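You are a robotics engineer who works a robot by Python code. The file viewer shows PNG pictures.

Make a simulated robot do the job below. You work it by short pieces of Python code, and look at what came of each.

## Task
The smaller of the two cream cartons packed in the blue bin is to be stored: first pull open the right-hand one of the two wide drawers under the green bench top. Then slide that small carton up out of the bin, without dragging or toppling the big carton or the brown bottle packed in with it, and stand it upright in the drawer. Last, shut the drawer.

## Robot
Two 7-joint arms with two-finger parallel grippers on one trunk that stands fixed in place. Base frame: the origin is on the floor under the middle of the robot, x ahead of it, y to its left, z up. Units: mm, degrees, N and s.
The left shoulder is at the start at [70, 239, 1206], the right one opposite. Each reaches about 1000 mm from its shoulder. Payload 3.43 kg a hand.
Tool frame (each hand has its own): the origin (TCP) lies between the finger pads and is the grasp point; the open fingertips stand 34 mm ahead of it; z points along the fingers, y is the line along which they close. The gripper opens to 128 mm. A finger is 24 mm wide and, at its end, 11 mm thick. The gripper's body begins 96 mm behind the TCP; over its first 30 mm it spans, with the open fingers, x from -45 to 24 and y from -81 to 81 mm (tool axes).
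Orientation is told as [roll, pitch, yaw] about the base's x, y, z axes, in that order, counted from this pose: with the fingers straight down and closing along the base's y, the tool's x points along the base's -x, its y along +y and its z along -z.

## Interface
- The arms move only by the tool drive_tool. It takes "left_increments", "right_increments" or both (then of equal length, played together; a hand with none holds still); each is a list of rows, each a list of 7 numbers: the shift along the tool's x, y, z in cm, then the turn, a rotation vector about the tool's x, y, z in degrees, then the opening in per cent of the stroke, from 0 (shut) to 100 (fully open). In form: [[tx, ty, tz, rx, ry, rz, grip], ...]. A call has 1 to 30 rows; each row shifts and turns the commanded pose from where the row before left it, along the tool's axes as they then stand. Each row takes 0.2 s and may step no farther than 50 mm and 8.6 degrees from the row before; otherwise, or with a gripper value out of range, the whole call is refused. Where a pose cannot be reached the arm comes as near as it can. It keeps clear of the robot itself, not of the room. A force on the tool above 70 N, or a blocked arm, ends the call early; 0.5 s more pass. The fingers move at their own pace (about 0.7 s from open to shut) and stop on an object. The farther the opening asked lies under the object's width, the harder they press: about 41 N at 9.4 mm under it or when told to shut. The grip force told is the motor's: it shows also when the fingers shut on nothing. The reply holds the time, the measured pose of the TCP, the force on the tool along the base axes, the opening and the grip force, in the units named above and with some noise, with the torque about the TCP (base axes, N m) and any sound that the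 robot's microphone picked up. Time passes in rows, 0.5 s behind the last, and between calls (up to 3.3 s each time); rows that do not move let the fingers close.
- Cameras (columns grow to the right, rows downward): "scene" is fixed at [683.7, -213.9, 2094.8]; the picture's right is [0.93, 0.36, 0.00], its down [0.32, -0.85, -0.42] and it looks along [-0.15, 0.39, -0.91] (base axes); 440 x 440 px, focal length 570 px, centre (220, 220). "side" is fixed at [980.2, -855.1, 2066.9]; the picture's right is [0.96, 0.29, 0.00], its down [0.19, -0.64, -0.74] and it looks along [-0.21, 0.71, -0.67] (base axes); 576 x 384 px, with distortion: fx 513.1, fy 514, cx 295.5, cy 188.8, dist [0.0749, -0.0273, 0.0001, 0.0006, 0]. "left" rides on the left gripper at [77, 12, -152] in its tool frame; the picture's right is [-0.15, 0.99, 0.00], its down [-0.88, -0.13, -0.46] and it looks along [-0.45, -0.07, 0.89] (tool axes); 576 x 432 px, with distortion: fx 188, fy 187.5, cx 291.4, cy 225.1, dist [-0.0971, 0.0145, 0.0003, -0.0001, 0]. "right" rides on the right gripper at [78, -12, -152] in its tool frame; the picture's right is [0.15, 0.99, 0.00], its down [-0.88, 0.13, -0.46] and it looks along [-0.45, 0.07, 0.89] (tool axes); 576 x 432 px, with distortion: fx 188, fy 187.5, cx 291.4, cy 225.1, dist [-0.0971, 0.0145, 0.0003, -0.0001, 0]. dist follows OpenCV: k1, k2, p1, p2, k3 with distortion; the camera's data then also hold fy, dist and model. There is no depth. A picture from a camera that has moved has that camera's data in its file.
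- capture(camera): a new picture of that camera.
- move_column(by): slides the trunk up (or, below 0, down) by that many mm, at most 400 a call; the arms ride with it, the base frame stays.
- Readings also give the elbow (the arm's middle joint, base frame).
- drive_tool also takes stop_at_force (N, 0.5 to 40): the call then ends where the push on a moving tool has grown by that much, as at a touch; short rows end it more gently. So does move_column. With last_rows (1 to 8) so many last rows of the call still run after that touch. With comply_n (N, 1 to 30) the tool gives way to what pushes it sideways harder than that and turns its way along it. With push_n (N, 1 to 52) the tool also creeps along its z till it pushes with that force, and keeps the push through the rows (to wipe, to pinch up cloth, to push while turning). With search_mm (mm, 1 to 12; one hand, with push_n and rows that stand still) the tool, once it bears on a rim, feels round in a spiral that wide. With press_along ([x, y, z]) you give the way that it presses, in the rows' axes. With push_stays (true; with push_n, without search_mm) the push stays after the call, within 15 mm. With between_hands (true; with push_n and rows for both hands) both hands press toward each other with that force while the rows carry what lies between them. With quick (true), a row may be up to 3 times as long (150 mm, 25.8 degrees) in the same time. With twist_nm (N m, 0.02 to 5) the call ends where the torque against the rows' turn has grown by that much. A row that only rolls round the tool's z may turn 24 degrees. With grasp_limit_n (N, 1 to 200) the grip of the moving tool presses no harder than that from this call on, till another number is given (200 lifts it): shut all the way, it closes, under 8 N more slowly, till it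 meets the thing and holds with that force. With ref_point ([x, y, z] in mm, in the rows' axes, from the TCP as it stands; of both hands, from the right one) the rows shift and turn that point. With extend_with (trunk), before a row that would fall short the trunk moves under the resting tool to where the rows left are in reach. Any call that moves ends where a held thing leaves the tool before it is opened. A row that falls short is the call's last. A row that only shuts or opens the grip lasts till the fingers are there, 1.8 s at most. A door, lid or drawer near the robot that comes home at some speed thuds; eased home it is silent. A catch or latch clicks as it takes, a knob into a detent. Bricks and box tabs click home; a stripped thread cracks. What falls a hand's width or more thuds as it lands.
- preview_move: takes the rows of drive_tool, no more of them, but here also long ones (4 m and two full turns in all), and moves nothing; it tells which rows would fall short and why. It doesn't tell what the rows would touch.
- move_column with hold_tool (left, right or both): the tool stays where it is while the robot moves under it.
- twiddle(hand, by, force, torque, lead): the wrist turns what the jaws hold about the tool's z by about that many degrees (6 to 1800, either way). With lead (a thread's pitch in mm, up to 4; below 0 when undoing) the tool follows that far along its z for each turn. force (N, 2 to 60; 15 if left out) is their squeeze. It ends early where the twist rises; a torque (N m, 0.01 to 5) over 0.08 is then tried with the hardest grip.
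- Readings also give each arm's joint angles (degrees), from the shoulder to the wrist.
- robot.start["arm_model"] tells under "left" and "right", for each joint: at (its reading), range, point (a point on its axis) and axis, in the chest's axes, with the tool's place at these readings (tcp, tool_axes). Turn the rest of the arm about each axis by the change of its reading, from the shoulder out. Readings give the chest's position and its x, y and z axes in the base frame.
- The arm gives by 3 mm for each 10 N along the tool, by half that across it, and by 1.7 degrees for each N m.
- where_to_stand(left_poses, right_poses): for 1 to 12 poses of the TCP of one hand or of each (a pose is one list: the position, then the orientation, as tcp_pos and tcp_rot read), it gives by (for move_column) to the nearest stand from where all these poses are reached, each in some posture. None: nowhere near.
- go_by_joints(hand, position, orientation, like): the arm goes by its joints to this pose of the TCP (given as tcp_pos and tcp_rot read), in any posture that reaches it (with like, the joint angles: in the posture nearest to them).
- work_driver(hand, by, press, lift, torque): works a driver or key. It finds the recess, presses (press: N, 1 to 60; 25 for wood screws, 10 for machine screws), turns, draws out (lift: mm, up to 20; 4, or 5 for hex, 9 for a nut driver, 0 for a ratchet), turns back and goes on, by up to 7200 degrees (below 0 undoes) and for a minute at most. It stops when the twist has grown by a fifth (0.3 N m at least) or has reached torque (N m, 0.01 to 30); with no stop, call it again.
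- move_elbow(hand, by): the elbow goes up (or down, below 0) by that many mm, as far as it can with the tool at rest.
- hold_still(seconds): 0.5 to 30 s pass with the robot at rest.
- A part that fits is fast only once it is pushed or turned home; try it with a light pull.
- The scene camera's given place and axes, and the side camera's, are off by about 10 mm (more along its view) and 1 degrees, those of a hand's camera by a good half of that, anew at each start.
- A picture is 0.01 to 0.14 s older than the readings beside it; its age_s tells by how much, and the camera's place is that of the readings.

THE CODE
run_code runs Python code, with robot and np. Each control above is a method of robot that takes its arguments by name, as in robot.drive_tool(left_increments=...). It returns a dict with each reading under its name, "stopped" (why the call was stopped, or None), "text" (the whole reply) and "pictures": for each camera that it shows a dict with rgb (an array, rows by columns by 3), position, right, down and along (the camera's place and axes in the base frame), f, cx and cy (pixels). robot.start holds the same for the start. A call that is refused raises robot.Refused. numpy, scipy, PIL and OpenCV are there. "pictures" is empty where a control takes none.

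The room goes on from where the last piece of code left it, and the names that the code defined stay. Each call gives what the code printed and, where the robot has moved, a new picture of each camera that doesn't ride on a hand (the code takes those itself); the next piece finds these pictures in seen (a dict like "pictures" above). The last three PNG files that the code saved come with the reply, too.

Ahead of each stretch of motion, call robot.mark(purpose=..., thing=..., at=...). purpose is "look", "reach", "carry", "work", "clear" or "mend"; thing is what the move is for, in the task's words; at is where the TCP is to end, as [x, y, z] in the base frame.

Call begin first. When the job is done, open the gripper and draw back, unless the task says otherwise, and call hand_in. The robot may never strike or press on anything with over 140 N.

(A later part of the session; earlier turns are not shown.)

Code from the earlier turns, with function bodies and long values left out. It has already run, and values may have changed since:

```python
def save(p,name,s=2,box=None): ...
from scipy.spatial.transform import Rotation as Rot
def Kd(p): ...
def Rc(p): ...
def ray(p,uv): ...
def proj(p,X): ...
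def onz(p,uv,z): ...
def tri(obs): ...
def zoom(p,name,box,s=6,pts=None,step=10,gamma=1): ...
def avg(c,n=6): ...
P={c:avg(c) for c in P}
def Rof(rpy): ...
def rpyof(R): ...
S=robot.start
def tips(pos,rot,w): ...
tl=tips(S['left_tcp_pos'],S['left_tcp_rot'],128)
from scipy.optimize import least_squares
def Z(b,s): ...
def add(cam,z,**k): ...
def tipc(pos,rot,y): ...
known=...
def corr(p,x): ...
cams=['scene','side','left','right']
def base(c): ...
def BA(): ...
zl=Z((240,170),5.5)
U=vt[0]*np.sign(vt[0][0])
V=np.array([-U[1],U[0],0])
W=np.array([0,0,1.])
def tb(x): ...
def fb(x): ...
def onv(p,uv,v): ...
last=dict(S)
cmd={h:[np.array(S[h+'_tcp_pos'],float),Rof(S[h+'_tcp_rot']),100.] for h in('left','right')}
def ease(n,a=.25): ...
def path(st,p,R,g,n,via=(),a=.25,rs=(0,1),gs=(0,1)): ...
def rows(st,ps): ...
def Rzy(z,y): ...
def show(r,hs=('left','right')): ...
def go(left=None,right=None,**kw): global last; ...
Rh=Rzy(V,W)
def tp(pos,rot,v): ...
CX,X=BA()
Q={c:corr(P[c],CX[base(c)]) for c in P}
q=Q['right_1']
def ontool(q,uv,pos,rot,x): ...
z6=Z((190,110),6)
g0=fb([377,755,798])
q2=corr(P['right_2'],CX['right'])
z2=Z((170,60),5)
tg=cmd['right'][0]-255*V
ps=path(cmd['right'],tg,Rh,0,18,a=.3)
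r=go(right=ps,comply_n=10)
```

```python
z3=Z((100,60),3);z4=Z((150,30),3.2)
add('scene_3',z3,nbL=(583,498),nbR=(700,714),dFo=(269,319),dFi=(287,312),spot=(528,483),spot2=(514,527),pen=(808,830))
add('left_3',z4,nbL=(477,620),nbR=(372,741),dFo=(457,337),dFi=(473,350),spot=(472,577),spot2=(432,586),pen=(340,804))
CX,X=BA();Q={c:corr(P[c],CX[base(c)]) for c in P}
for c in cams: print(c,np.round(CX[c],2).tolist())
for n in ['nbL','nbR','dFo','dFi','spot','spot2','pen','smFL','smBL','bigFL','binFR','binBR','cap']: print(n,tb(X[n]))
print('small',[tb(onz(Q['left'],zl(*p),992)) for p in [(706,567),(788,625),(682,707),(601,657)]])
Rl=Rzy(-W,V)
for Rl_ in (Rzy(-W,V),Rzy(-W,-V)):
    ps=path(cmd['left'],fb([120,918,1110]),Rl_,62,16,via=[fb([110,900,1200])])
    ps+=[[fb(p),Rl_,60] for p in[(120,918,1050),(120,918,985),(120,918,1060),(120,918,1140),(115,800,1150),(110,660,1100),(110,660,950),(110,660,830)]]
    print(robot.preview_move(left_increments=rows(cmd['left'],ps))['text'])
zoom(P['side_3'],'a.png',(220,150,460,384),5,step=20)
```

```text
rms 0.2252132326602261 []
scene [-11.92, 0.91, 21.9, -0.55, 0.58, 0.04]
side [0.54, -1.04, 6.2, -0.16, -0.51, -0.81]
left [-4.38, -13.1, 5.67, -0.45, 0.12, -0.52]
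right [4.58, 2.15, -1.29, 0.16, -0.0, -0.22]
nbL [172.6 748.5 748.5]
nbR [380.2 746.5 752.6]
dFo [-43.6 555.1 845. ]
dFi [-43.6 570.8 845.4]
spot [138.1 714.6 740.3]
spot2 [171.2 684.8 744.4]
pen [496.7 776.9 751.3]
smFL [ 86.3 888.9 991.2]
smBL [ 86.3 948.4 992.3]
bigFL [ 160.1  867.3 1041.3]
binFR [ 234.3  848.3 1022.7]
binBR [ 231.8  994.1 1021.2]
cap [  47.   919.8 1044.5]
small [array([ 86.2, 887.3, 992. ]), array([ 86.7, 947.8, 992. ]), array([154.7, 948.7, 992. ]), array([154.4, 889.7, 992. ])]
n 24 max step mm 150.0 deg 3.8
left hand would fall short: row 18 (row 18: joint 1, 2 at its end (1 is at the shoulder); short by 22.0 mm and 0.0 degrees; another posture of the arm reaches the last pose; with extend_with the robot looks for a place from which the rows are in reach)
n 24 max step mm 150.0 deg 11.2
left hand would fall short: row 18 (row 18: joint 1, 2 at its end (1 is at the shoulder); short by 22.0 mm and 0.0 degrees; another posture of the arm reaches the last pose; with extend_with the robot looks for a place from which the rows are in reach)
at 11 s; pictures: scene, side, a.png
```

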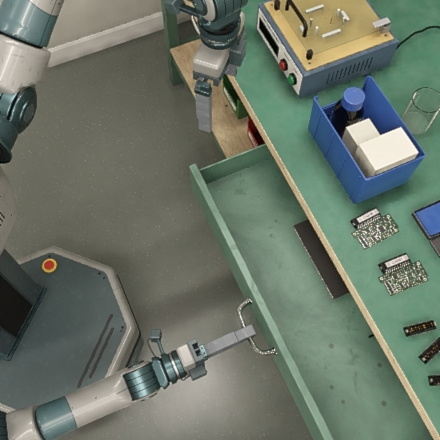

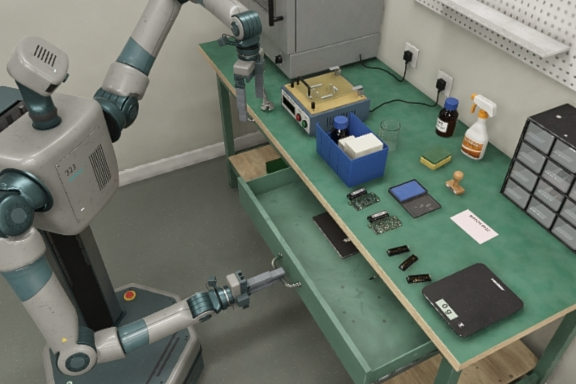

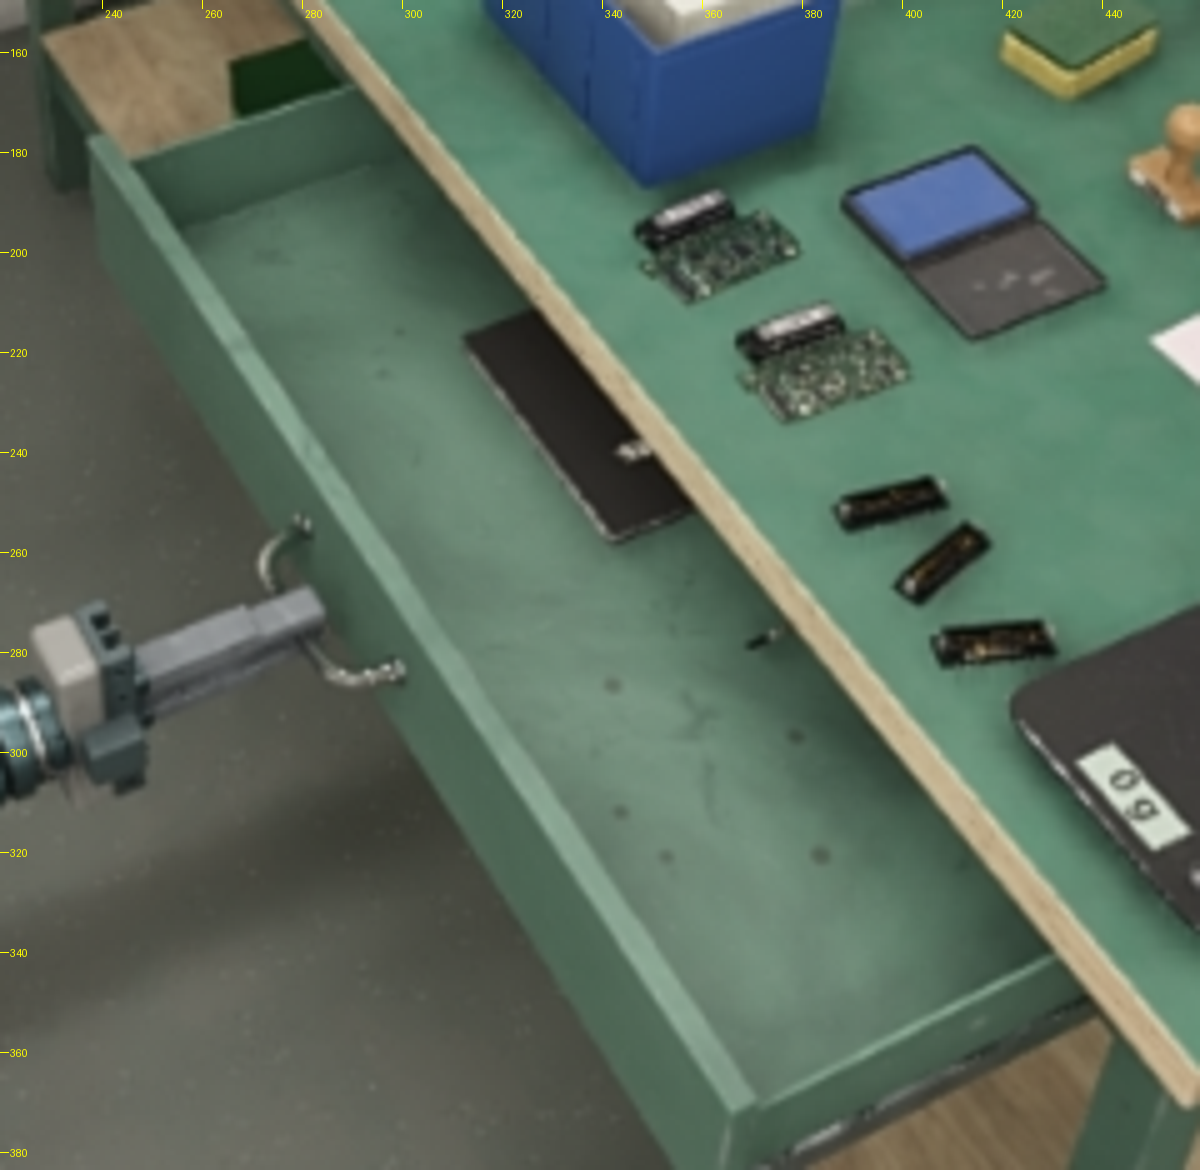

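```python
AM=S['arm_model']
def fk(h,q,dz=0,full=False):
    m=AM[h];R=np.eye(3);t=np.zeros(3);pts=[]
    for i in range(7):
        p=np.array(m['point'][i]);a=np.array(m['axis'][i]);a=a/np.linalg.norm(a)
        pts.append(R@p+t)
        Ri=Rot.from_rotvec(a*np.radians(q[i]-m['at'][i])).as_matrix()
        t=t+R@(p-Ri@p);R=R@Ri
    C=np.array(S['chest axes']).T;c=np.array(S['chest position'])+[0,0,dz]
    pos=C@(R@np.array(m['tcp'])+t)+c;Rt=C@R@np.array(m['tool_axes']).T
    if full: return pos,Rt,[C@p+c for p in pts]
    return pos,Rt
print(fk('right',last['right_joint angles'])[0],last['right_tcp_pos'],fk('left',last['left_joint angles'])[0],last['left_tcp_pos'])
def ik(h,p,R,q0,dz=0,w=.02):
    rg=np.array(AM[h]['range'])
    def f(q):
        a,b=fk(h,q,dz);return np.r_[a-p,5*Rot.from_matrix(b@R.T).as_rotvec(degrees=True),w*(q-q0)]
    s=least_squares(f,np.clip(q0,rg[:,0]+1,rg[:,1]-1),bounds=(rg[:,0],rg[:,1]),max_nfev=60)
    return s.x,np.linalg.norm(s.fun[:6])
rng=np.random.default_rng(0);rg=np.array(AM['left']['range'])
for pt in [(120,918,985)]:
    sol=[]
    for i in range(40):
        qq,e=ik('left',fb(pt),Rl,rng.uniform(rg[:,0],rg[:,1]))
        if e<1: sol.append((tb(fk('left',qq,full=True)[2][3]),qq))
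    for e,qq in sorted(sol,key=lambda s:s[0][2]): print(e,qq)
qq=np.array(last['left_joint angles'])
for dz in (0,-50,-100):
  for pt in [(120,918,1140),(120,918,985),(110,660,830)]:
    print(dz,pt,ik('left',fb(pt),Rl,qq,dz))
```

```text
[617.7  79.6 802.1] [619.5, 80.8, 797.8] [ 436.4  412.  1203.8] [439.2, 413.3, 1199.6]
[  -8.9  623.8 1115.1] [  71.    29.2   -5.8   41.5 -164.   113.6  115.3]
[  -8.9  623.8 1115.2] [  71.    29.2   -5.8   41.5 -164.   113.6  115.3]
[ -10.1  624.2 1115.4] [  71.    29.4   -6.4   41.5 -163.3  113.5  115.5]
[ -18.8  627.1 1118.4] [  71.4   31.   -11.7   41.5 -157.4  112.8  117.7]
[ -57.3  639.8 1146.2] [  75.9   38.7  -40.6   41.5   51.1 -106.3  -53.1]
[ 102.5  584.3 1168.8] [ 83.    9.4  65.5  41.5 114.1 101.2  87.9]
[ -80.2  646.7 1193.9] [ 86.5  43.6 -76.1  41.5  79.7 -95.6 -48.1]
[ 112.4  579.9 1215.9] [ 91.3   7.6  90.2  41.5 -91.1 -90.7 -94.3]
[ -82.   646.7 1225.3] [ 94.   43.9 -98.   41.5  95.9 -88.7 -47.8]
[ 110.6  580.1 1234.1] [  94.5    7.8   99.4   41.5 -100.5  -86.7  -93.9]
[ 110.1  580.2 1236.3] [  94.9    7.9  100.6   41.5 -101.7  -86.2  -93.8]
[ 104.3  581.9 1255.3] [ 98.3   8.9 110.6  41.5  68.   82.1  87.5]
[ -50.9  634.7 1290.6] [ 108.2   37.  -147.    41.5  -44.5   74.2  125.1]
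[ -51.   634.7 1290.7] [ 108.2   37.  -147.    41.5  -44.5   74.1  125.1]
[  57.6  596.9 1306.9] [108.2  16.7 147.   41.5  28.   70.4  98.3]
[  57.7  596.8 1307.1] [ 108.2   16.6  147.    41.5 -152.   -70.3  -81.7]
0 (120, 918, 1140) (array([-64.8, 146.9,  37.2,  28.3, 132.9, -92.2, -59.1]), np.float64(0.07947677412915392))
0 (120, 918, 985) (array([-66. , 147. ,  13.9,  47.5, 151.9, -66.3, -58.9]), np.float64(9.36828312446688))
0 (110, 660, 830) (array([-65. , 134.8,  26. , 106.2,  98.2, -42.3,   2. ]), np.float64(0.006639524852849585))
-50 (120, 918, 1140) (array([ -66. ,  147. ,   57.6,   21.9,  114.5, -101. ,  -59.4]), np.float64(5.711688892297511))
-50 (120, 918, 985) (array([-66. , 147. ,  19.6,  40.2, 147.9, -75.7, -59.2]), np.float64(0.18425794003004156))
-50 (110, 660, 830) (array([-58.7, 133.1,  26.5, 108.5, 101.6, -47.3,  -0.2]), np.float64(0.006256809997563809))
-100 (120, 918, 1140) (array([ -66. ,  147. ,   79.8,   20.1,   93.7, -107.7,  -59.2]), np.float64(17.26313284883027))
-100 (120, 918, 985) (array([-66. , 144.2,  36.2,  36.4, 132.8, -84.9, -56. ]), np.float64(0.0554755525272347))
-100 (110, 660, 830) (array([-52.7, 131.9,  27.2, 109.8, 105.5, -52.6,  -2.4]), np.float64(0.006034111985429653))
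at 11 s; pictures: none, as the robot has not moved
```

```python
q0=np.array(last['left_joint angles'])
for like in ([86,44,-76,41,80,-96,-48],[100,42,-110,30,105,-100,-48],[110,40,-130,30,120,-95,-50]):
  for pre in [(120,918,1110)]:
    q1,e=ik('left',fb(pre),Rl,np.array(like,float));print(pre,q1,round(e,2))
    for s in np.linspace(0,1,7):
        p,R,pts=fk('left',q0+(q1-q0)*s,full=True);print('  ',tb(p),rpyof(R),'elbow',tb(pts[3]))
    qq=q1
    for pt in [(120,918,985),(120,918,1140),(115,800,1140),(110,660,1100),(110,660,950),(110,660,830)]:
        qq,e=ik('left',fb(pt),Rl,qq);print('    ->',pt,qq,round(e,1),tb(fk('left',qq,full=True)[2][3]))
```

```text
(120, 918, 1110) [  98.3   39.6  -77.1   33.2   78.1 -105.2  -52.4] 0.01
   [  15.4  600.  1203.8] [-0.  -0.   0.1] elbow [-309.5  508.3 1462.4]
   [ -79.6  714.8 1207.4] [ -7.9 -10.2   6.5] elbow [-396.6  503.7 1372.5]
   [-144.1  794.  1139.6] [-15.2 -14.2   8.1] elbow [-418.2  523.7 1265.2]
   [-129.5  845.9 1046.3] [-19.6 -14.6   2. ] elbow [-373.4  565.6 1179. ]
   [-48.9 878.7 989. ] [-18.7 -13.5 -11.8] elbow [-279.1  613.9 1145.1]
   [  48.9  901.6 1005.5] [-11.6  -9.6 -29.7] elbow [-162.7  645.7 1176.4]
   [ 120.  918. 1110.] [  0.   -0.  -45.2] elbow [ -53.7  639.6 1264.1]
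    -> (120, 918, 985) [ 86.5  43.6 -76.3  41.5  79.8 -95.6 -48.1] 0.0 [ -80.2  646.7 1194.2]
    -> (120, 918, 1140) [ 101.5   37.3  -78.1   28.1   77.5 -106.9  -55.2] 0.0 [ -38.7  633.5 1285. ]
    -> (115, 800, 1140) [  97.7   53.8  -75.1   74.9   89.  -111.6  -23.6] 0.0 [-158.8  644.7 1252.4]
    -> (110, 660, 1100) [  94.    61.   -74.8  106.7   97.5 -107.3    1.9] 0.0 [-211.   638.5 1231.6]
    -> (110, 660, 950) [ 80.5  63.2 -80.8 110.   86.3 -92.2   1.2] 0.0 [-227.   634.3 1175.3]
    -> (110, 660, 830) [ 70.2  61.4 -85.5 106.1  77.2 -80.3   0.3] 0.0 [-220.8  629.9 1129.8]
(120, 918, 1110) [ 106.9   39.3 -108.3   33.3  103.3  -96.8  -52.5] 0.0
   [  15.4  600.  1203.8] [-0.  -0.   0.1] elbow [-309.5  508.3 1462.4]
   [ -82.5  704.3 1186.3] [-12.2  -6.7   8.6] elbow [-400.   502.2 1369.7]
   [-132.1  770.1 1097.4] [-23.5  -8.7  10. ] elbow [-419.6  523.4 1259.1]
   [-96.8 808.4 995.7] [-30.   -9.3   2.4] elbow [-369.3  568.2 1174.9]
   [ -9.  835.1 942.9] [-28.7 -10.2 -12.5] elbow [-270.5  618.  1150.5]
   [ 75.3 870.6 973.3] [-17.9  -8.4 -30.7] elbow [-155.9  647.3 1196.4]
   [ 120.  918. 1110.] [ -0.    0.  -45.2] elbow [ -57.5  634.  1298.5]
    -> (120, 918, 985) [  97.5   43.3 -108.3   41.5  103.5  -85.5  -48.4] 0.0 [ -79.5  645.5 1239.9]
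    -> (120, 918, 1140) [ 108.6   36.9 -108.5   28.1  103.2  -99.7  -55.3] 0.0 [ -42.2  628.2 1311.9]
    -> (115, 800, 1140) [ 116.6   53.5 -107.9   74.9  104.   -97.8  -25.2] 0.0 [-172.2  629.6 1322.8]
    -> (110, 660, 1100) [ 118.4   60.8 -107.9  106.7  105.   -93.    -1. ] 0.0 [-225.2  622.9 1310.1]
    -> (110, 660, 950) [ 105.2   61.8 -113.6  110.    93.3  -78.1    1.2] 0.0 [-220.3  634.5 1253.8]
    -> (110, 660, 830) [  93.3   59.  -117.4  106.2   84.6  -66.     2.7] 0.0 [-197.4  641.9 1205.9]
(120, 918, 1110) [ 111.8   37.3 -128.1   33.3  119.6  -91.7  -54.6] 0.0
   [  15.4  600.  1203.8] [-0.  -0.   0.1] elbow [-309.5  508.3 1462.4]
   [ -83.8  696.9 1171.5] [-15.3  -4.3   9.7] elbow [-402.3  502.2 1365.6]
   [-122.2  752.6 1068.6] [-29.2  -4.9  10.6] elbow [-419.1  525.1 1251.1]
   [-73.6 780.1 961.4] [-37.2  -5.7   2.2] elbow [-362.6  572.2 1167.6]
   [ 16.5 802.  910.4] [-35.4  -7.7 -13. ] elbow [-258.5  622.3 1150.3]
   [ 90.4 848.5 948.9] [-22.2  -7.3 -31.1] elbow [-143.6  648.2 1207.2]
   [ 120.  918. 1110.] [ -0.    0.  -45.2] elbow [ -51.7  627.7 1320. ]
    -> (120, 918, 985) [ 103.7   40.8 -128.3   41.5  119.1  -79.4  -50.8] 0.0 [ -68.8  641.3 1267.5]
    -> (120, 918, 1140) [ 112.7   35.2 -128.    28.1  119.8  -95.3  -57. ] 0.0 [ -37.9  622.7 1328.7]
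    -> (115, 800, 1140) [ 128.1   49.5 -129.7   74.9  115.1  -88.1  -28.7] 0.0 [-166.4  612.4 1373.4]
    -> (110, 660, 1100) [ 134.2   56.1 -130.9  106.8  111.5  -81.8   -4.6] 0.0 [-221.3  602.6 1372.2]
    -> (110, 660, 950) [ 120.1   56.5 -135.4  110.    99.4  -66.6   -0.1] 0.0 [-201.   627.2 1314.8]
    -> (110, 660, 830) [ 106.5   53.4 -137.6  106.2   90.6  -54.6    3.2] 0.0 [-165.8  643.  1261. ]
at 11 s; pictures: none, as the robot has not moved
```

```python
def Rlean(a): return Rzy(-W*np.cos(np.radians(a))+U*np.sin(np.radians(a)),V)
for a in (10,15,20,25):
    Ra=Rlean(a);qq=q0
    for pt in [(120,918,1100),(120,918,980),(120,918,1135),(110,660,1100),(110,660,825)]:
        qq,e=ik('left',fb(pt),Ra,qq);print(a,pt,qq,round(e,1))
    ps=path(cmd['left'],fb([120,918,1100]),Ra,62,14,via=[fb([110,900,1190])])
    ps+=[[fb(p),Ra,60] for p in[(120,918,1050),(120,918,1010),(120,918,975),(120,918,1020),(120,918,1060),(120,918,1100),(120,918,1140),(115,800,1150),(110,660,1100),(110,660,950),(110,660,820)]]
    print(robot.preview_move(left_increments=rows(cmd['left'],ps))['text'])
```

```text
10 (120, 918, 1100) [-62.8 138.3  40.6  42.5 134.  -80.2 -55.6] 0.0
10 (120, 918, 980) [-66.  144.   13.2  47.9 161.1 -62.  -65.8] 0.1
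10 (120, 918, 1135) [-57.  146.9  12.2  38.6 161.  -79.1 -65.2] 0.0
10 (110, 660, 1100) [-23.5 147.    1.9 110.4 146.1 -42.8 -34. ] 0.0
10 (110, 660, 825) [-58.4 147.    2.7 109.1 120.7 -10.9 -14.8] 0.0
n 25 max step mm 150.0 deg 4.4
every row is in reach
15 (120, 918, 1100) [-62.  135.2  42.1  45.5 135.3 -77.1 -55.9] 0.0
15 (120, 918, 980) [-66.  138.9  21.4  50.3 155.6 -60.3 -64.7] 0.0
15 (120, 918, 1135) [-55.9 142.2  20.4  42.1 155.5 -76.6 -63.3] 0.0
15 (110, 660, 1100) [-21.7 147.   -1.8 112.1 152.3 -37.3 -40.9] 0.0
15 (110, 660, 825) [-57.9 146.7  -0.5 110.3 148.4  -3.9 -43.6] 0.0
n 25 max step mm 150.0 deg 4.5
every row is in reach
20 (120, 918, 1100) [-61.5 132.3  43.6  48.2 136.9 -74.  -56.6] 0.0
20 (120, 918, 980) [-66.  135.4  25.3  52.2 155.2 -58.1 -66.1] 0.0
20 (120, 918, 1135) [-54.9 138.7  24.   45.1 154.8 -73.7 -63.3] 0.0
20 (110, 660, 1100) [-20.  142.9  -1.8 113.6 151.3 -34.5 -41.5] 0.0
20 (110, 660, 825) [-57.8 141.4   1.3 111.2 146.5  -1.7 -45.9] 0.0
n 25 max step mm 150.0 deg 4.7
every row is in reach
25 (120, 918, 1100) [-61.3 129.5  45.2  50.5 138.6 -71.1 -57.7] 0.0
25 (120, 918, 980) [-66.  132.6  27.2  53.9 157.6 -55.8 -68.9] 0.0
25 (120, 918, 1135) [-54.  135.9  25.2  47.8 156.5 -70.7 -64.5] 0.0
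25 (110, 660, 1100) [-18.3 140.2  -3.3 115.1 153.8 -30.9 -45.5] 0.0
25 (110, 660, 825) [-58.  135.7   3.5 111.7 147.7  -0.2 -51.5] 0.0
n 25 max step mm 150.0 deg 4.9
every row is in reach
at 11 s; pictures: scene, side
```

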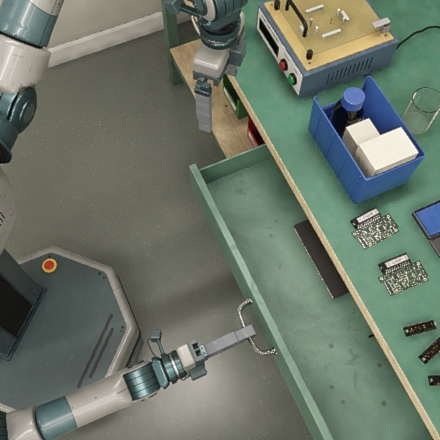

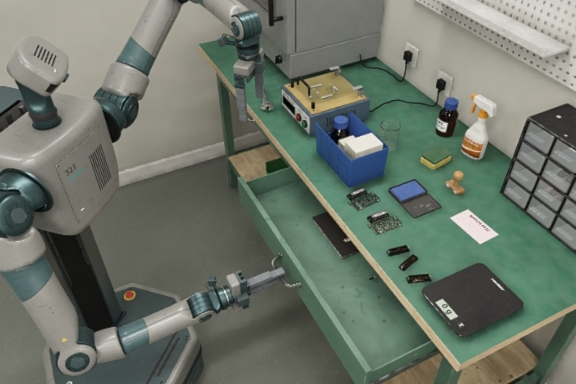

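```python
Ra=Rlean(15)
robot.mark(purpose='reach',thing='small cream carton',at=fb([118,918,980]).tolist())
r=go(left=path(cmd['left'],fb([118,918,1095]),Ra,62,13,via=[fb([110,905,1200])],a=.3,gs=(0,.8)))
P['left_4']=avg('left');P['scene_4']=avg('scene');P['side_4']=avg('side')
q=corr(P['left_4'],CX['left'])
pts=proj(q,[X[n] for n in['smFL','smBL','bigFL','bigBL','bigFR','bigBR','binFL','binBL','binFR','binBR','cap']])
zoom(P['left_4'],'a.png',(190,100,400,320),5.5,pts=pts)
tl=tips(last['left_tcp_pos'],last['left_tcp_rot'],last['left_grip_width'])
zoom(P['side_4'],'b.png',(290,60,410,190),8,pts=proj(Q['side'],tl))
zoom(P['scene_4'],'c.png',(290,40,440,200),6,pts=proj(Q['scene'],tl))
```

```text
n 13 max step mm 52.1 deg 5.2
Traceback (most recent call last):
  File "code18", line 4, in <module>
    r=go(left=path(cmd['left'],fb([118,918,1095]),Ra,62,13,via=[fb([110,905,1200])],a=.3,gs=(0,.8)))
  File "code8", line 13, in go
    r=robot.drive_tool(**a,**kw);last=r
Refused: row 4 steps farther than a row can; nothing moved
at 11 s; pictures: scene, side
```

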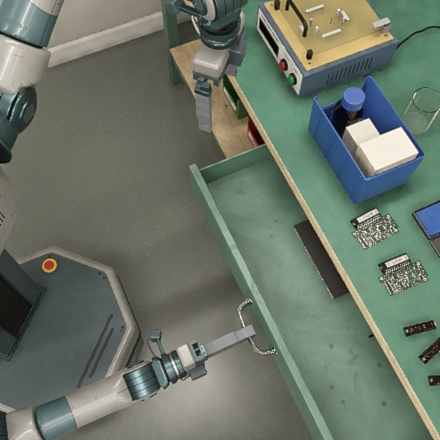

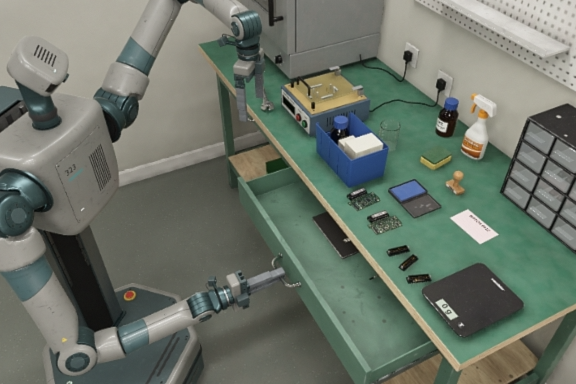

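```python
r=go(left=path(cmd['left'],fb([118,918,1095]),Ra,62,16,via=[fb([110,900,1185])],a=.3,gs=(0,.8)))
P['left_4']=avg('left');P['scene_4']=avg('scene');P['side_4']=avg('side')
q=corr(P['left_4'],CX['left'])
pts=proj(q,[X[n] for n in['smFL','smBL','bigFL','bigBL','bigFR','bigBR','binFL','binBL','binFR','binBR','cap']])
zoom(P['left_4'],'a.png',(190,100,400,320),5.5,pts=pts)
tl=tips(last['left_tcp_pos'],last['left_tcp_rot'],last['left_grip_width'])
zoom(P['side_4'],'b.png',(290,60,410,190),8,pts=proj(Q['side'],tl))
zoom(P['scene_4'],'c.png',(290,40,440,200),6,pts=proj(Q['scene'],tl))
```

```text
n 16 max step mm 43.0 deg 4.2
t 15.5 stopped None
left bench [ 116.9  918.2 1098.3] rot [-0.1, -15.2, -44.9] F(b) [ 0.6 -1.2  0.1] T [-0.04, -0.02, -0.01] w 80.8 gf 0.1 
   q [-61.4, 133.4, 44.9, 48.2, 131.9, -77.0, -53.8] elbow(b) [-129.1  627.3 1333.3]
right bench [380.3 494.6 798.8] rot [90.2, -0.1, -45.5] F(b) [2.  4.9 2.4] T [0.16, -0.08, -0.02] w 10.9 gf 40.8 
   q [13.8, 12.7, -43.4, 93.6, -144.0, 4.6, -107.4] elbow(b) [360.1 -83.3 800.8]
left joints allow a turn about the tool's z of [120.0, -230.0]
trunk travel left (down, up) [-686.0, 254.0]
chest position [5.2, 2.4, 1206.1]
at 16 s; pictures: scene, side, a.png, b.png, c.png
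```

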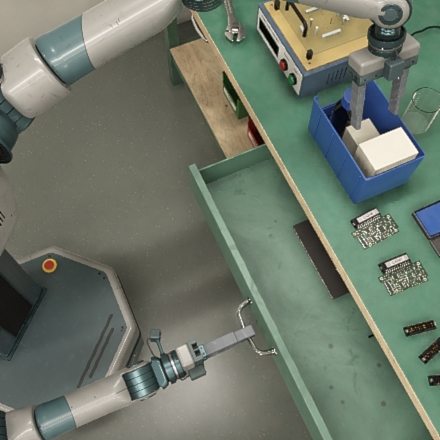

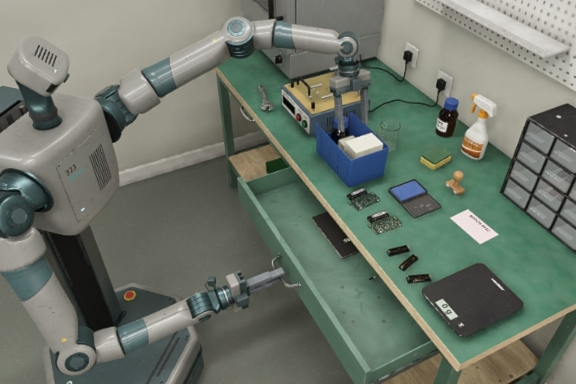

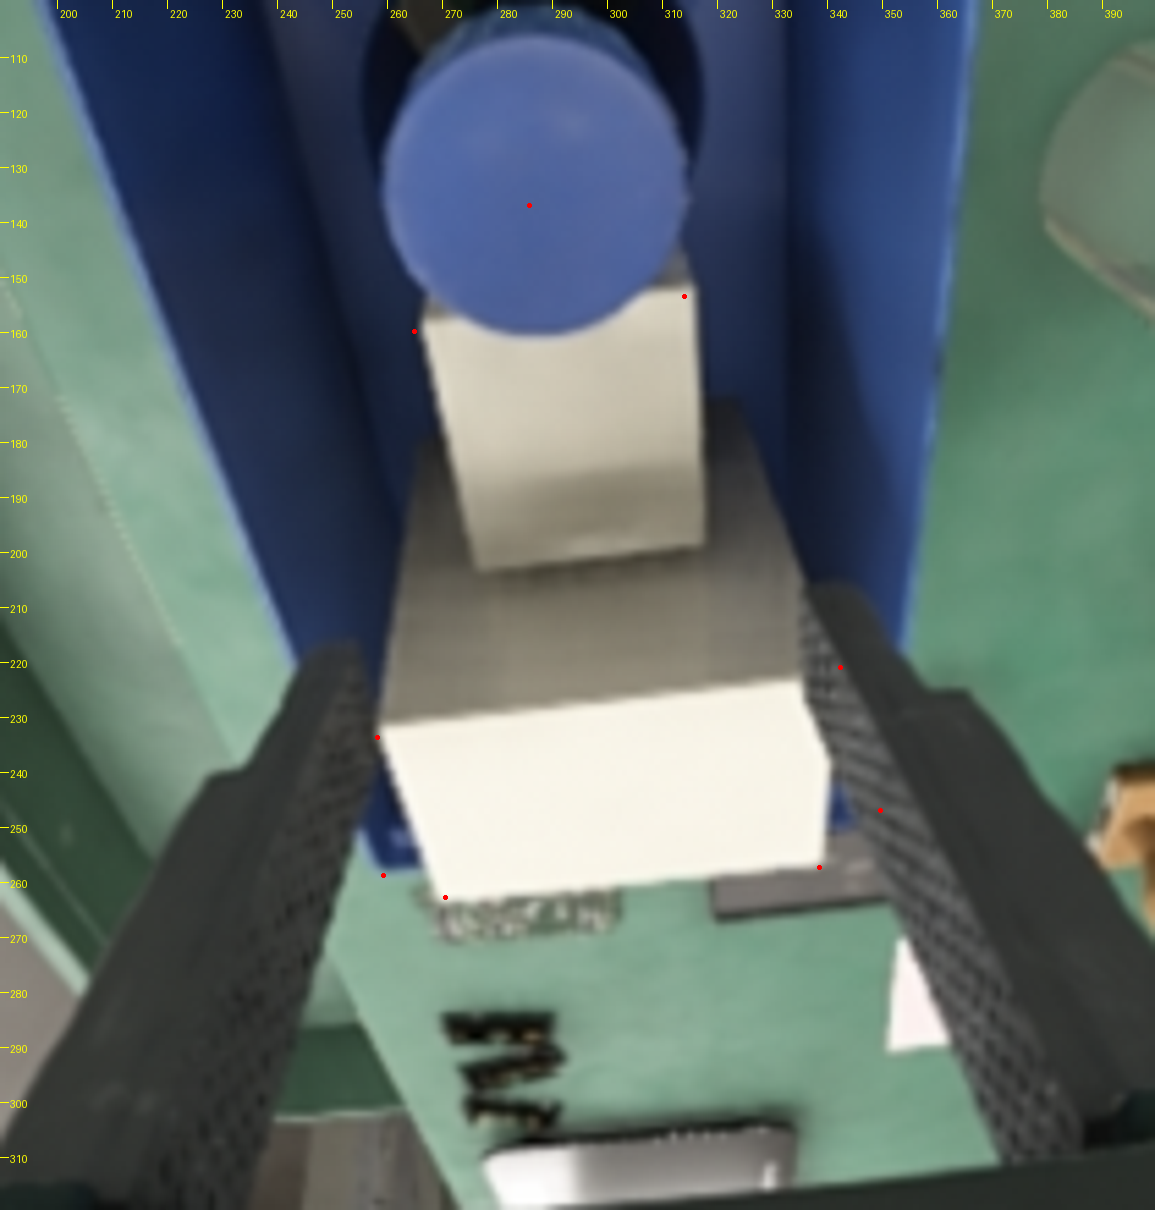

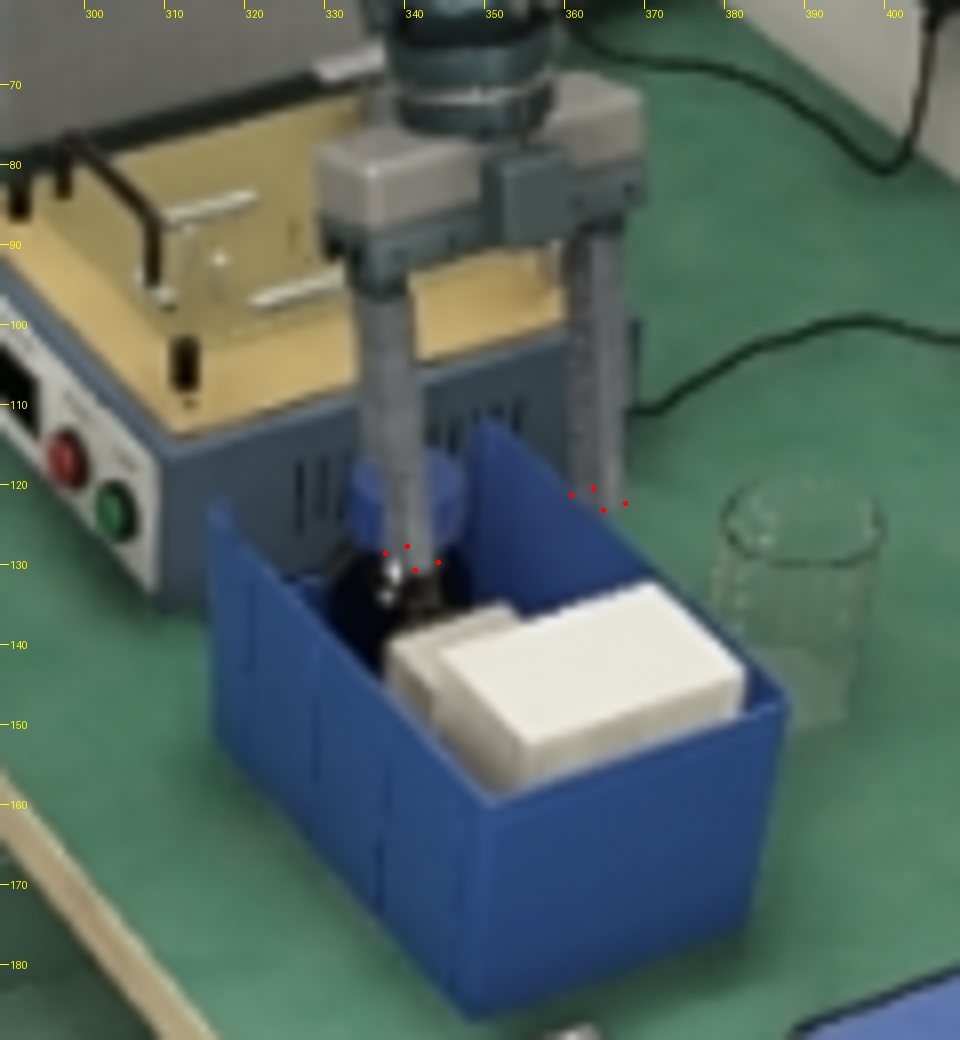

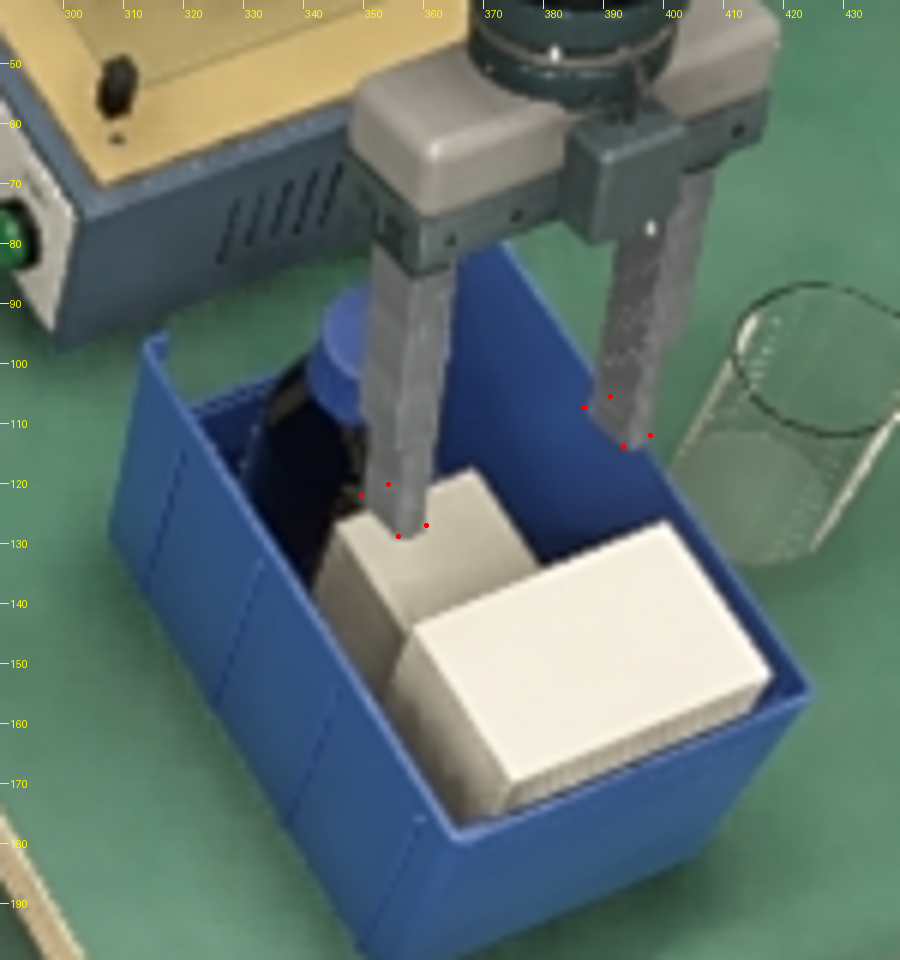

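```python
z5=Z((190,100),5.5)
pl,rl,w=last['left_tcp_pos'],last['left_tcp_rot'],last['left_grip_width']
known['L4a']=tp(pl,rl,[11,-w/2,33]);known['L4b']=tp(pl,rl,[11,w/2,33])
add('left_4',z5,smFL=(421,319),smBL=(695,286),smBR=(705,545),smFR=(477,571),bigFL=(381,727),bigFR=(443,902),bigBR=(824,863),cap=(535,193),binFR=(378,871),L4a=(358,640),L4b=(808,586))
add('left',zl,smBR=(682,707),smFR=(601,657))
CX,X=BA();Q={c:corr(P[c],CX[base(c)]) for c in P}
for c in cams: print(c,np.round(CX[c],2).tolist())
for n in ['smFL','smBL','smBR','smFR','bigFL','bigBL','binFR','binBR','binFL','binBL','cap','spot','spot2','dFi','p1FL']: print(n,tb(X[n]))
zt=np.mean([X[n][2] for n in['smFL','smBL','smBR','smFR']])
cs=np.array([tb(onz(Q['left_4'],z5(*p),zt)) for p in[(421,319),(695,286),(705,545),(477,571)]]);print(cs,cs.mean(0))
```

```text
rms 0.2621060422313594 [('left', 'L0a', array([-0., -1.])), ('left_4', 'L4b', array([-1.3,  0.5]))]
scene [-12.37, 1.16, 21.91, -0.54, 0.6, 0.03]
side [-0.01, -2.34, 5.57, -0.21, -0.49, -0.81]
left [-4.92, -12.11, 6.94, -0.34, 0.23, -0.72]
right [4.72, 2.26, -1.83, 0.19, -0.05, -0.23]
smFL [ 85.4 890.1 989.5]
smBL [ 85.7 950.1 990.5]
smBR [154.4 950.  990.4]
smFR [153.7 890.5 990.7]
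bigFL [ 159.3  868.2 1039.8]
bigBL [ 156.5  974.7 1038.9]
binFR [ 233.9  848.  1022.5]
binBR [ 231.6  994.5 1020.9]
binFL [   3.2  848.2 1023.7]
binBL [   0.5  993.  1019.9]
cap [  46.5  920.2 1043.8]
spot [137.8 715.  739.6]
spot2 [171.  685.3 743.7]
dFi [-43.  570.8 846.5]
p1FL [296.9 814.3 900.4]
[[ 85.  890.3 990.3]
 [ 85.9 950.4 990.3]
 [154.6 950.  990.3]
 [153.9 890.4 990.3]] [119.9 920.3 990.3]
at 16 s; pictures: none, as the robot has not moved
```

```python
gp=fb([118,920,976])
ps=path(cmd['left'],gp,Ra,60,10,a=.35)
t=robot.preview_move(left_increments=rows(cmd['left'],ps))['text'];print(t)
if t.startswith('every'):
    robot.mark(purpose='reach',thing='small cream carton',at=gp.tolist())
    r=go(left=ps)
    if not r['stopped'] and np.linalg.norm(np.array(r['left_tcp_pos'])-gp)<5 and np.linalg.norm(r['left_ft_force'])<3:
        r=go(left=[[gp,Ra,0]],grasp_limit_n=20)
    P['left_5']=avg('left',3);P['scene_5']=avg('scene',3)
    zoom(P['left_5'],'a.png',(150,0,450,330),3.5,step=20)
    zoom(P['scene_5'],'c.png',(290,40,440,200),6)
```

```text
n 10 max step mm 18.3 deg 0.0
every row is in reach
n 10 max step mm 18.3 deg 0.0
t 18.0 stopped None
left bench [117.5 920.1 978.9] rot [-0.2, -15.2, -44.9] F(b) [ 0.2  0.1 -0.4] T [-0.02, 0.02, 0.0] w 78.1 gf 0.0 
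   q [-65.6, 137.0, 24.9, 51.7, 151.1, -60.4, -62.5] elbow(b) [-104.8  635.5 1310.8]
right bench [380.3 494.5 798.8] rot [90.2, -0.1, -45.5] F(b) [4.2 5.2 3.6] T [-0.02, 0.0, -0.3] w 10.9 gf 41.0 
   q [13.8, 12.7, -43.3, 93.7, -144.0, 4.7, -107.4] elbow(b) [357.5 -81.9 800.7]
left joints allow a turn about the tool's z of [110.0, -240.0]
trunk travel left (down, up) [-686.0, 254.0]
chest position [5.3, 2.4, 1205.8]
n 1 max step mm 0.0 deg 0.0
t 19.3 stopped None
left bench [117.5 919.9 979.3] rot [-0.2, -15.1, -44.9] F(b) [-1.7 -0.6  1.6] T [0.08, -0.04, 0.01] w 59.7 gf 17.9 
   q [-65.6, 137.0, 25.0, 51.7, 150.9, -60.5, -62.3] elbow(b) [-101.5  634.6 1310.4]
right bench [380.4 494.4 798.8] rot [90.2, -0.1, -45.5] F(b) [3.6 5.2 3.2] T [-0.04, 0.05, 0.01] w 10.9 gf 40.7 
   q [13.8, 12.7, -43.3, 93.7, -144.1, 4.7, -107.4] elbow(b) [356.8 -81.  800.4]
left joints allow a turn about the tool's z of [110.0, -240.0]
trunk travel left (down, up) [-686.0, 254.0]
chest position [5.1, 2.2, 1205.8]
at 19 s; pictures: scene, side, a.png, c.png
```

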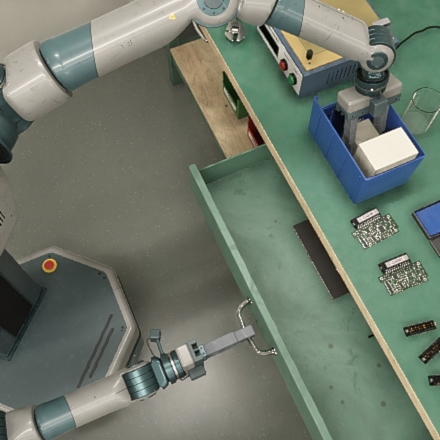

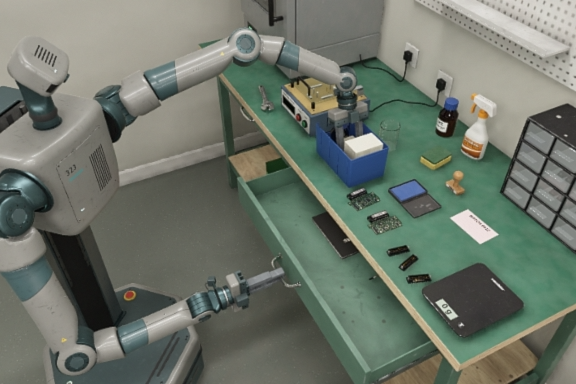

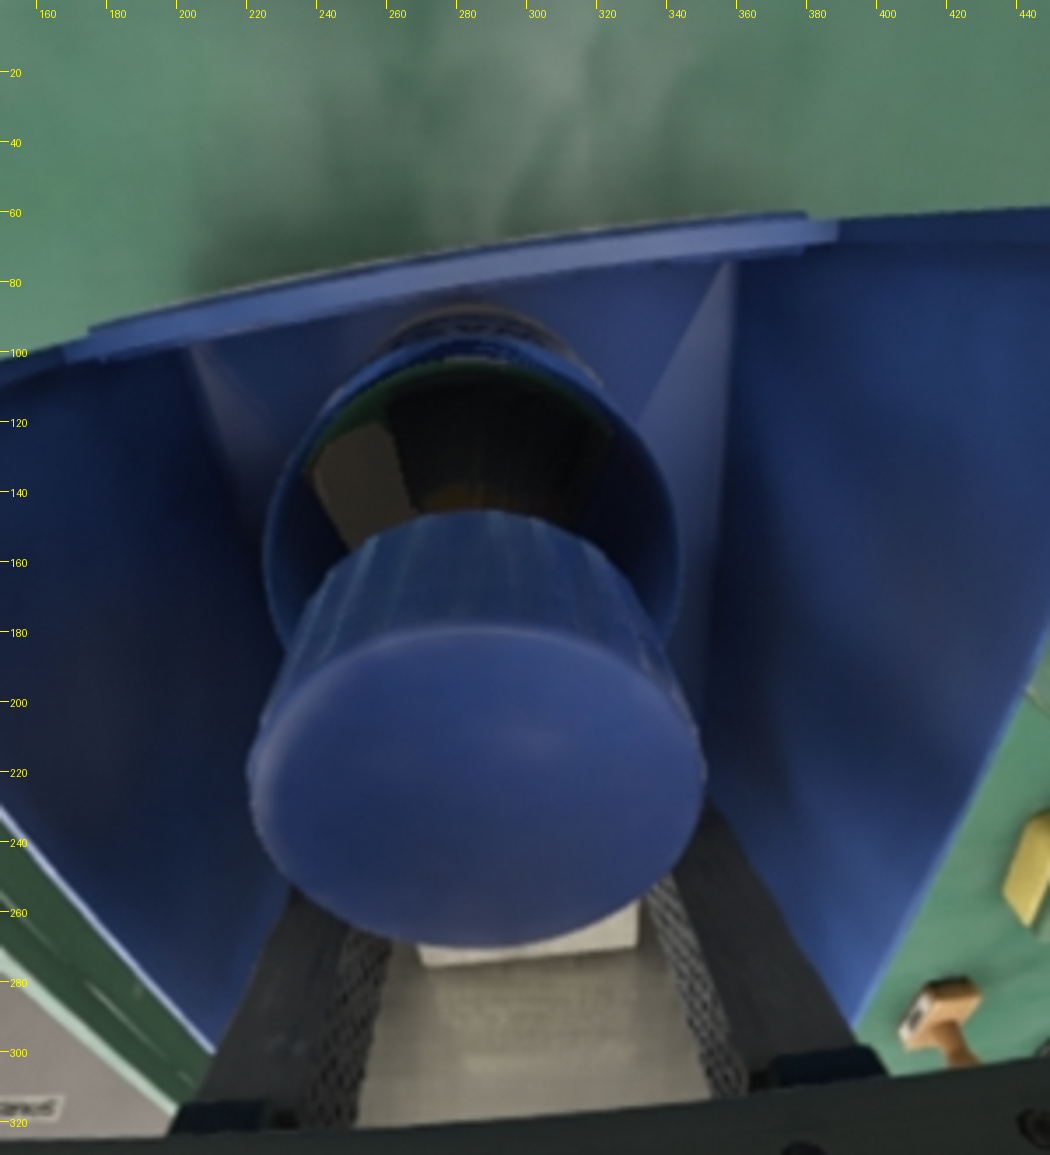

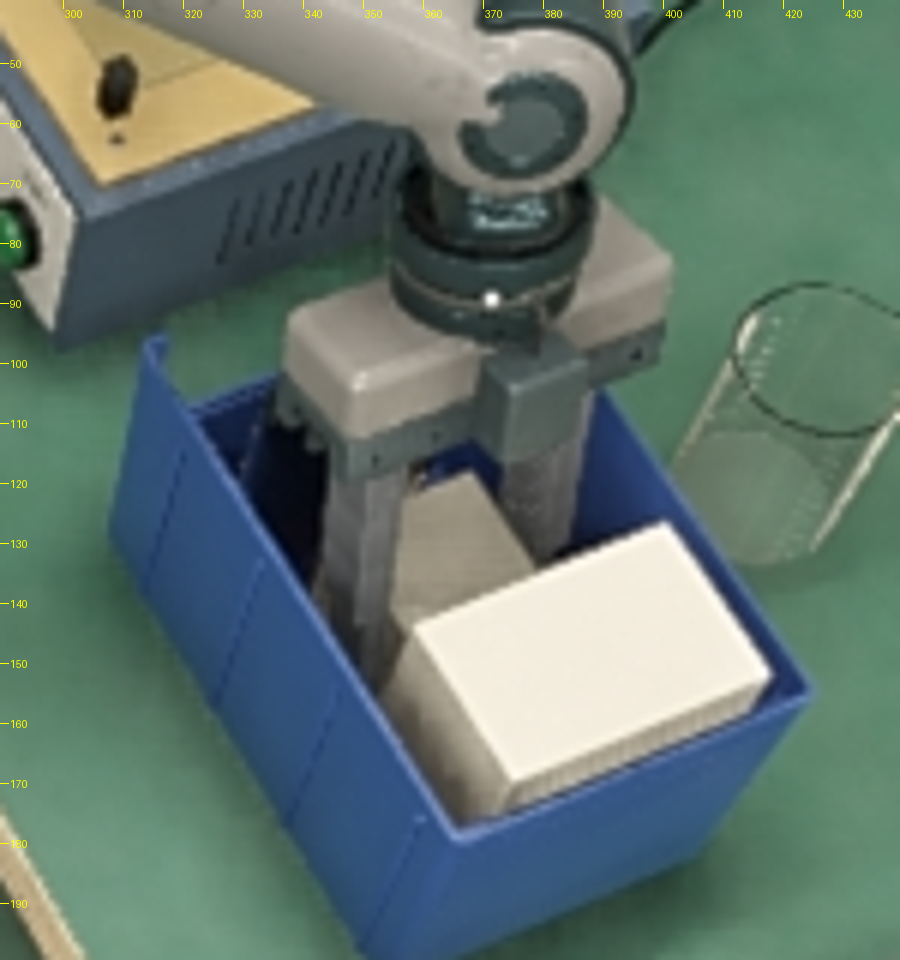

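```python
up=gp+W*162
ps=path(cmd['left'],up,Ra,0,18,a=.35)
t=robot.preview_move(left_increments=rows(cmd['left'],ps))['text'];print(t)
if t.startswith('every'):
    robot.mark(purpose='carry',thing='small cream carton',at=up.tolist())
    r=go(left=ps)
    P['left_6']=avg('left',3);P['scene_6']=avg('scene');P['side_6']=avg('side')
    q=corr(P['left_6'],CX['left'])
    zoom(P['left_6'],'a.png',(150,50,450,330),3.5,step=20,pts=proj(q,[X[n] for n in['bigFL','bigFR','bigBR','binFL','binBL','binFR','cap']]))
    zoom(P['side_6'],'b.png',(290,60,410,190),8)
    zoom(P['scene_6'],'c.png',(290,40,440,200),6)
```

```text
n 18 max step mm 13.799999999999999 deg 0.0
every row is in reach
n 18 max step mm 13.799999999999999 deg 0.0
t 23.4 stopped None
left bench [ 117.6  919.6 1141.8] rot [-0.2, -15.1, -44.9] F(b) [-0.1  0.2 -0.6] T [-0.01, -0.01, 0.02] w 59.7 gf 18.4 
   q [-57.5, 137.5, 36.6, 42.7, 140.2, -80.4, -57.6] elbow(b) [-108.1  617.2 1361.9]
right bench [380.3 494.2 798.8] rot [90.2, -0.1, -45.5] F(b) [2.7 3.1 3.7] T [0.14, -0.03, 0.14] w 10.9 gf 41.1 
   q [13.8, 12.7, -43.4, 93.6, -144.0, 4.6, -107.4] elbow(b) [356.9 -82.2 803.4]
left joints allow a turn about the tool's z of [120.0, -230.0]
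trunk travel left (down, up) [-686.0, 254.0]
chest position [5.3, 2.4, 1206.6]
at 23 s; pictures: scene, side, a.png, b.png, c.png
```

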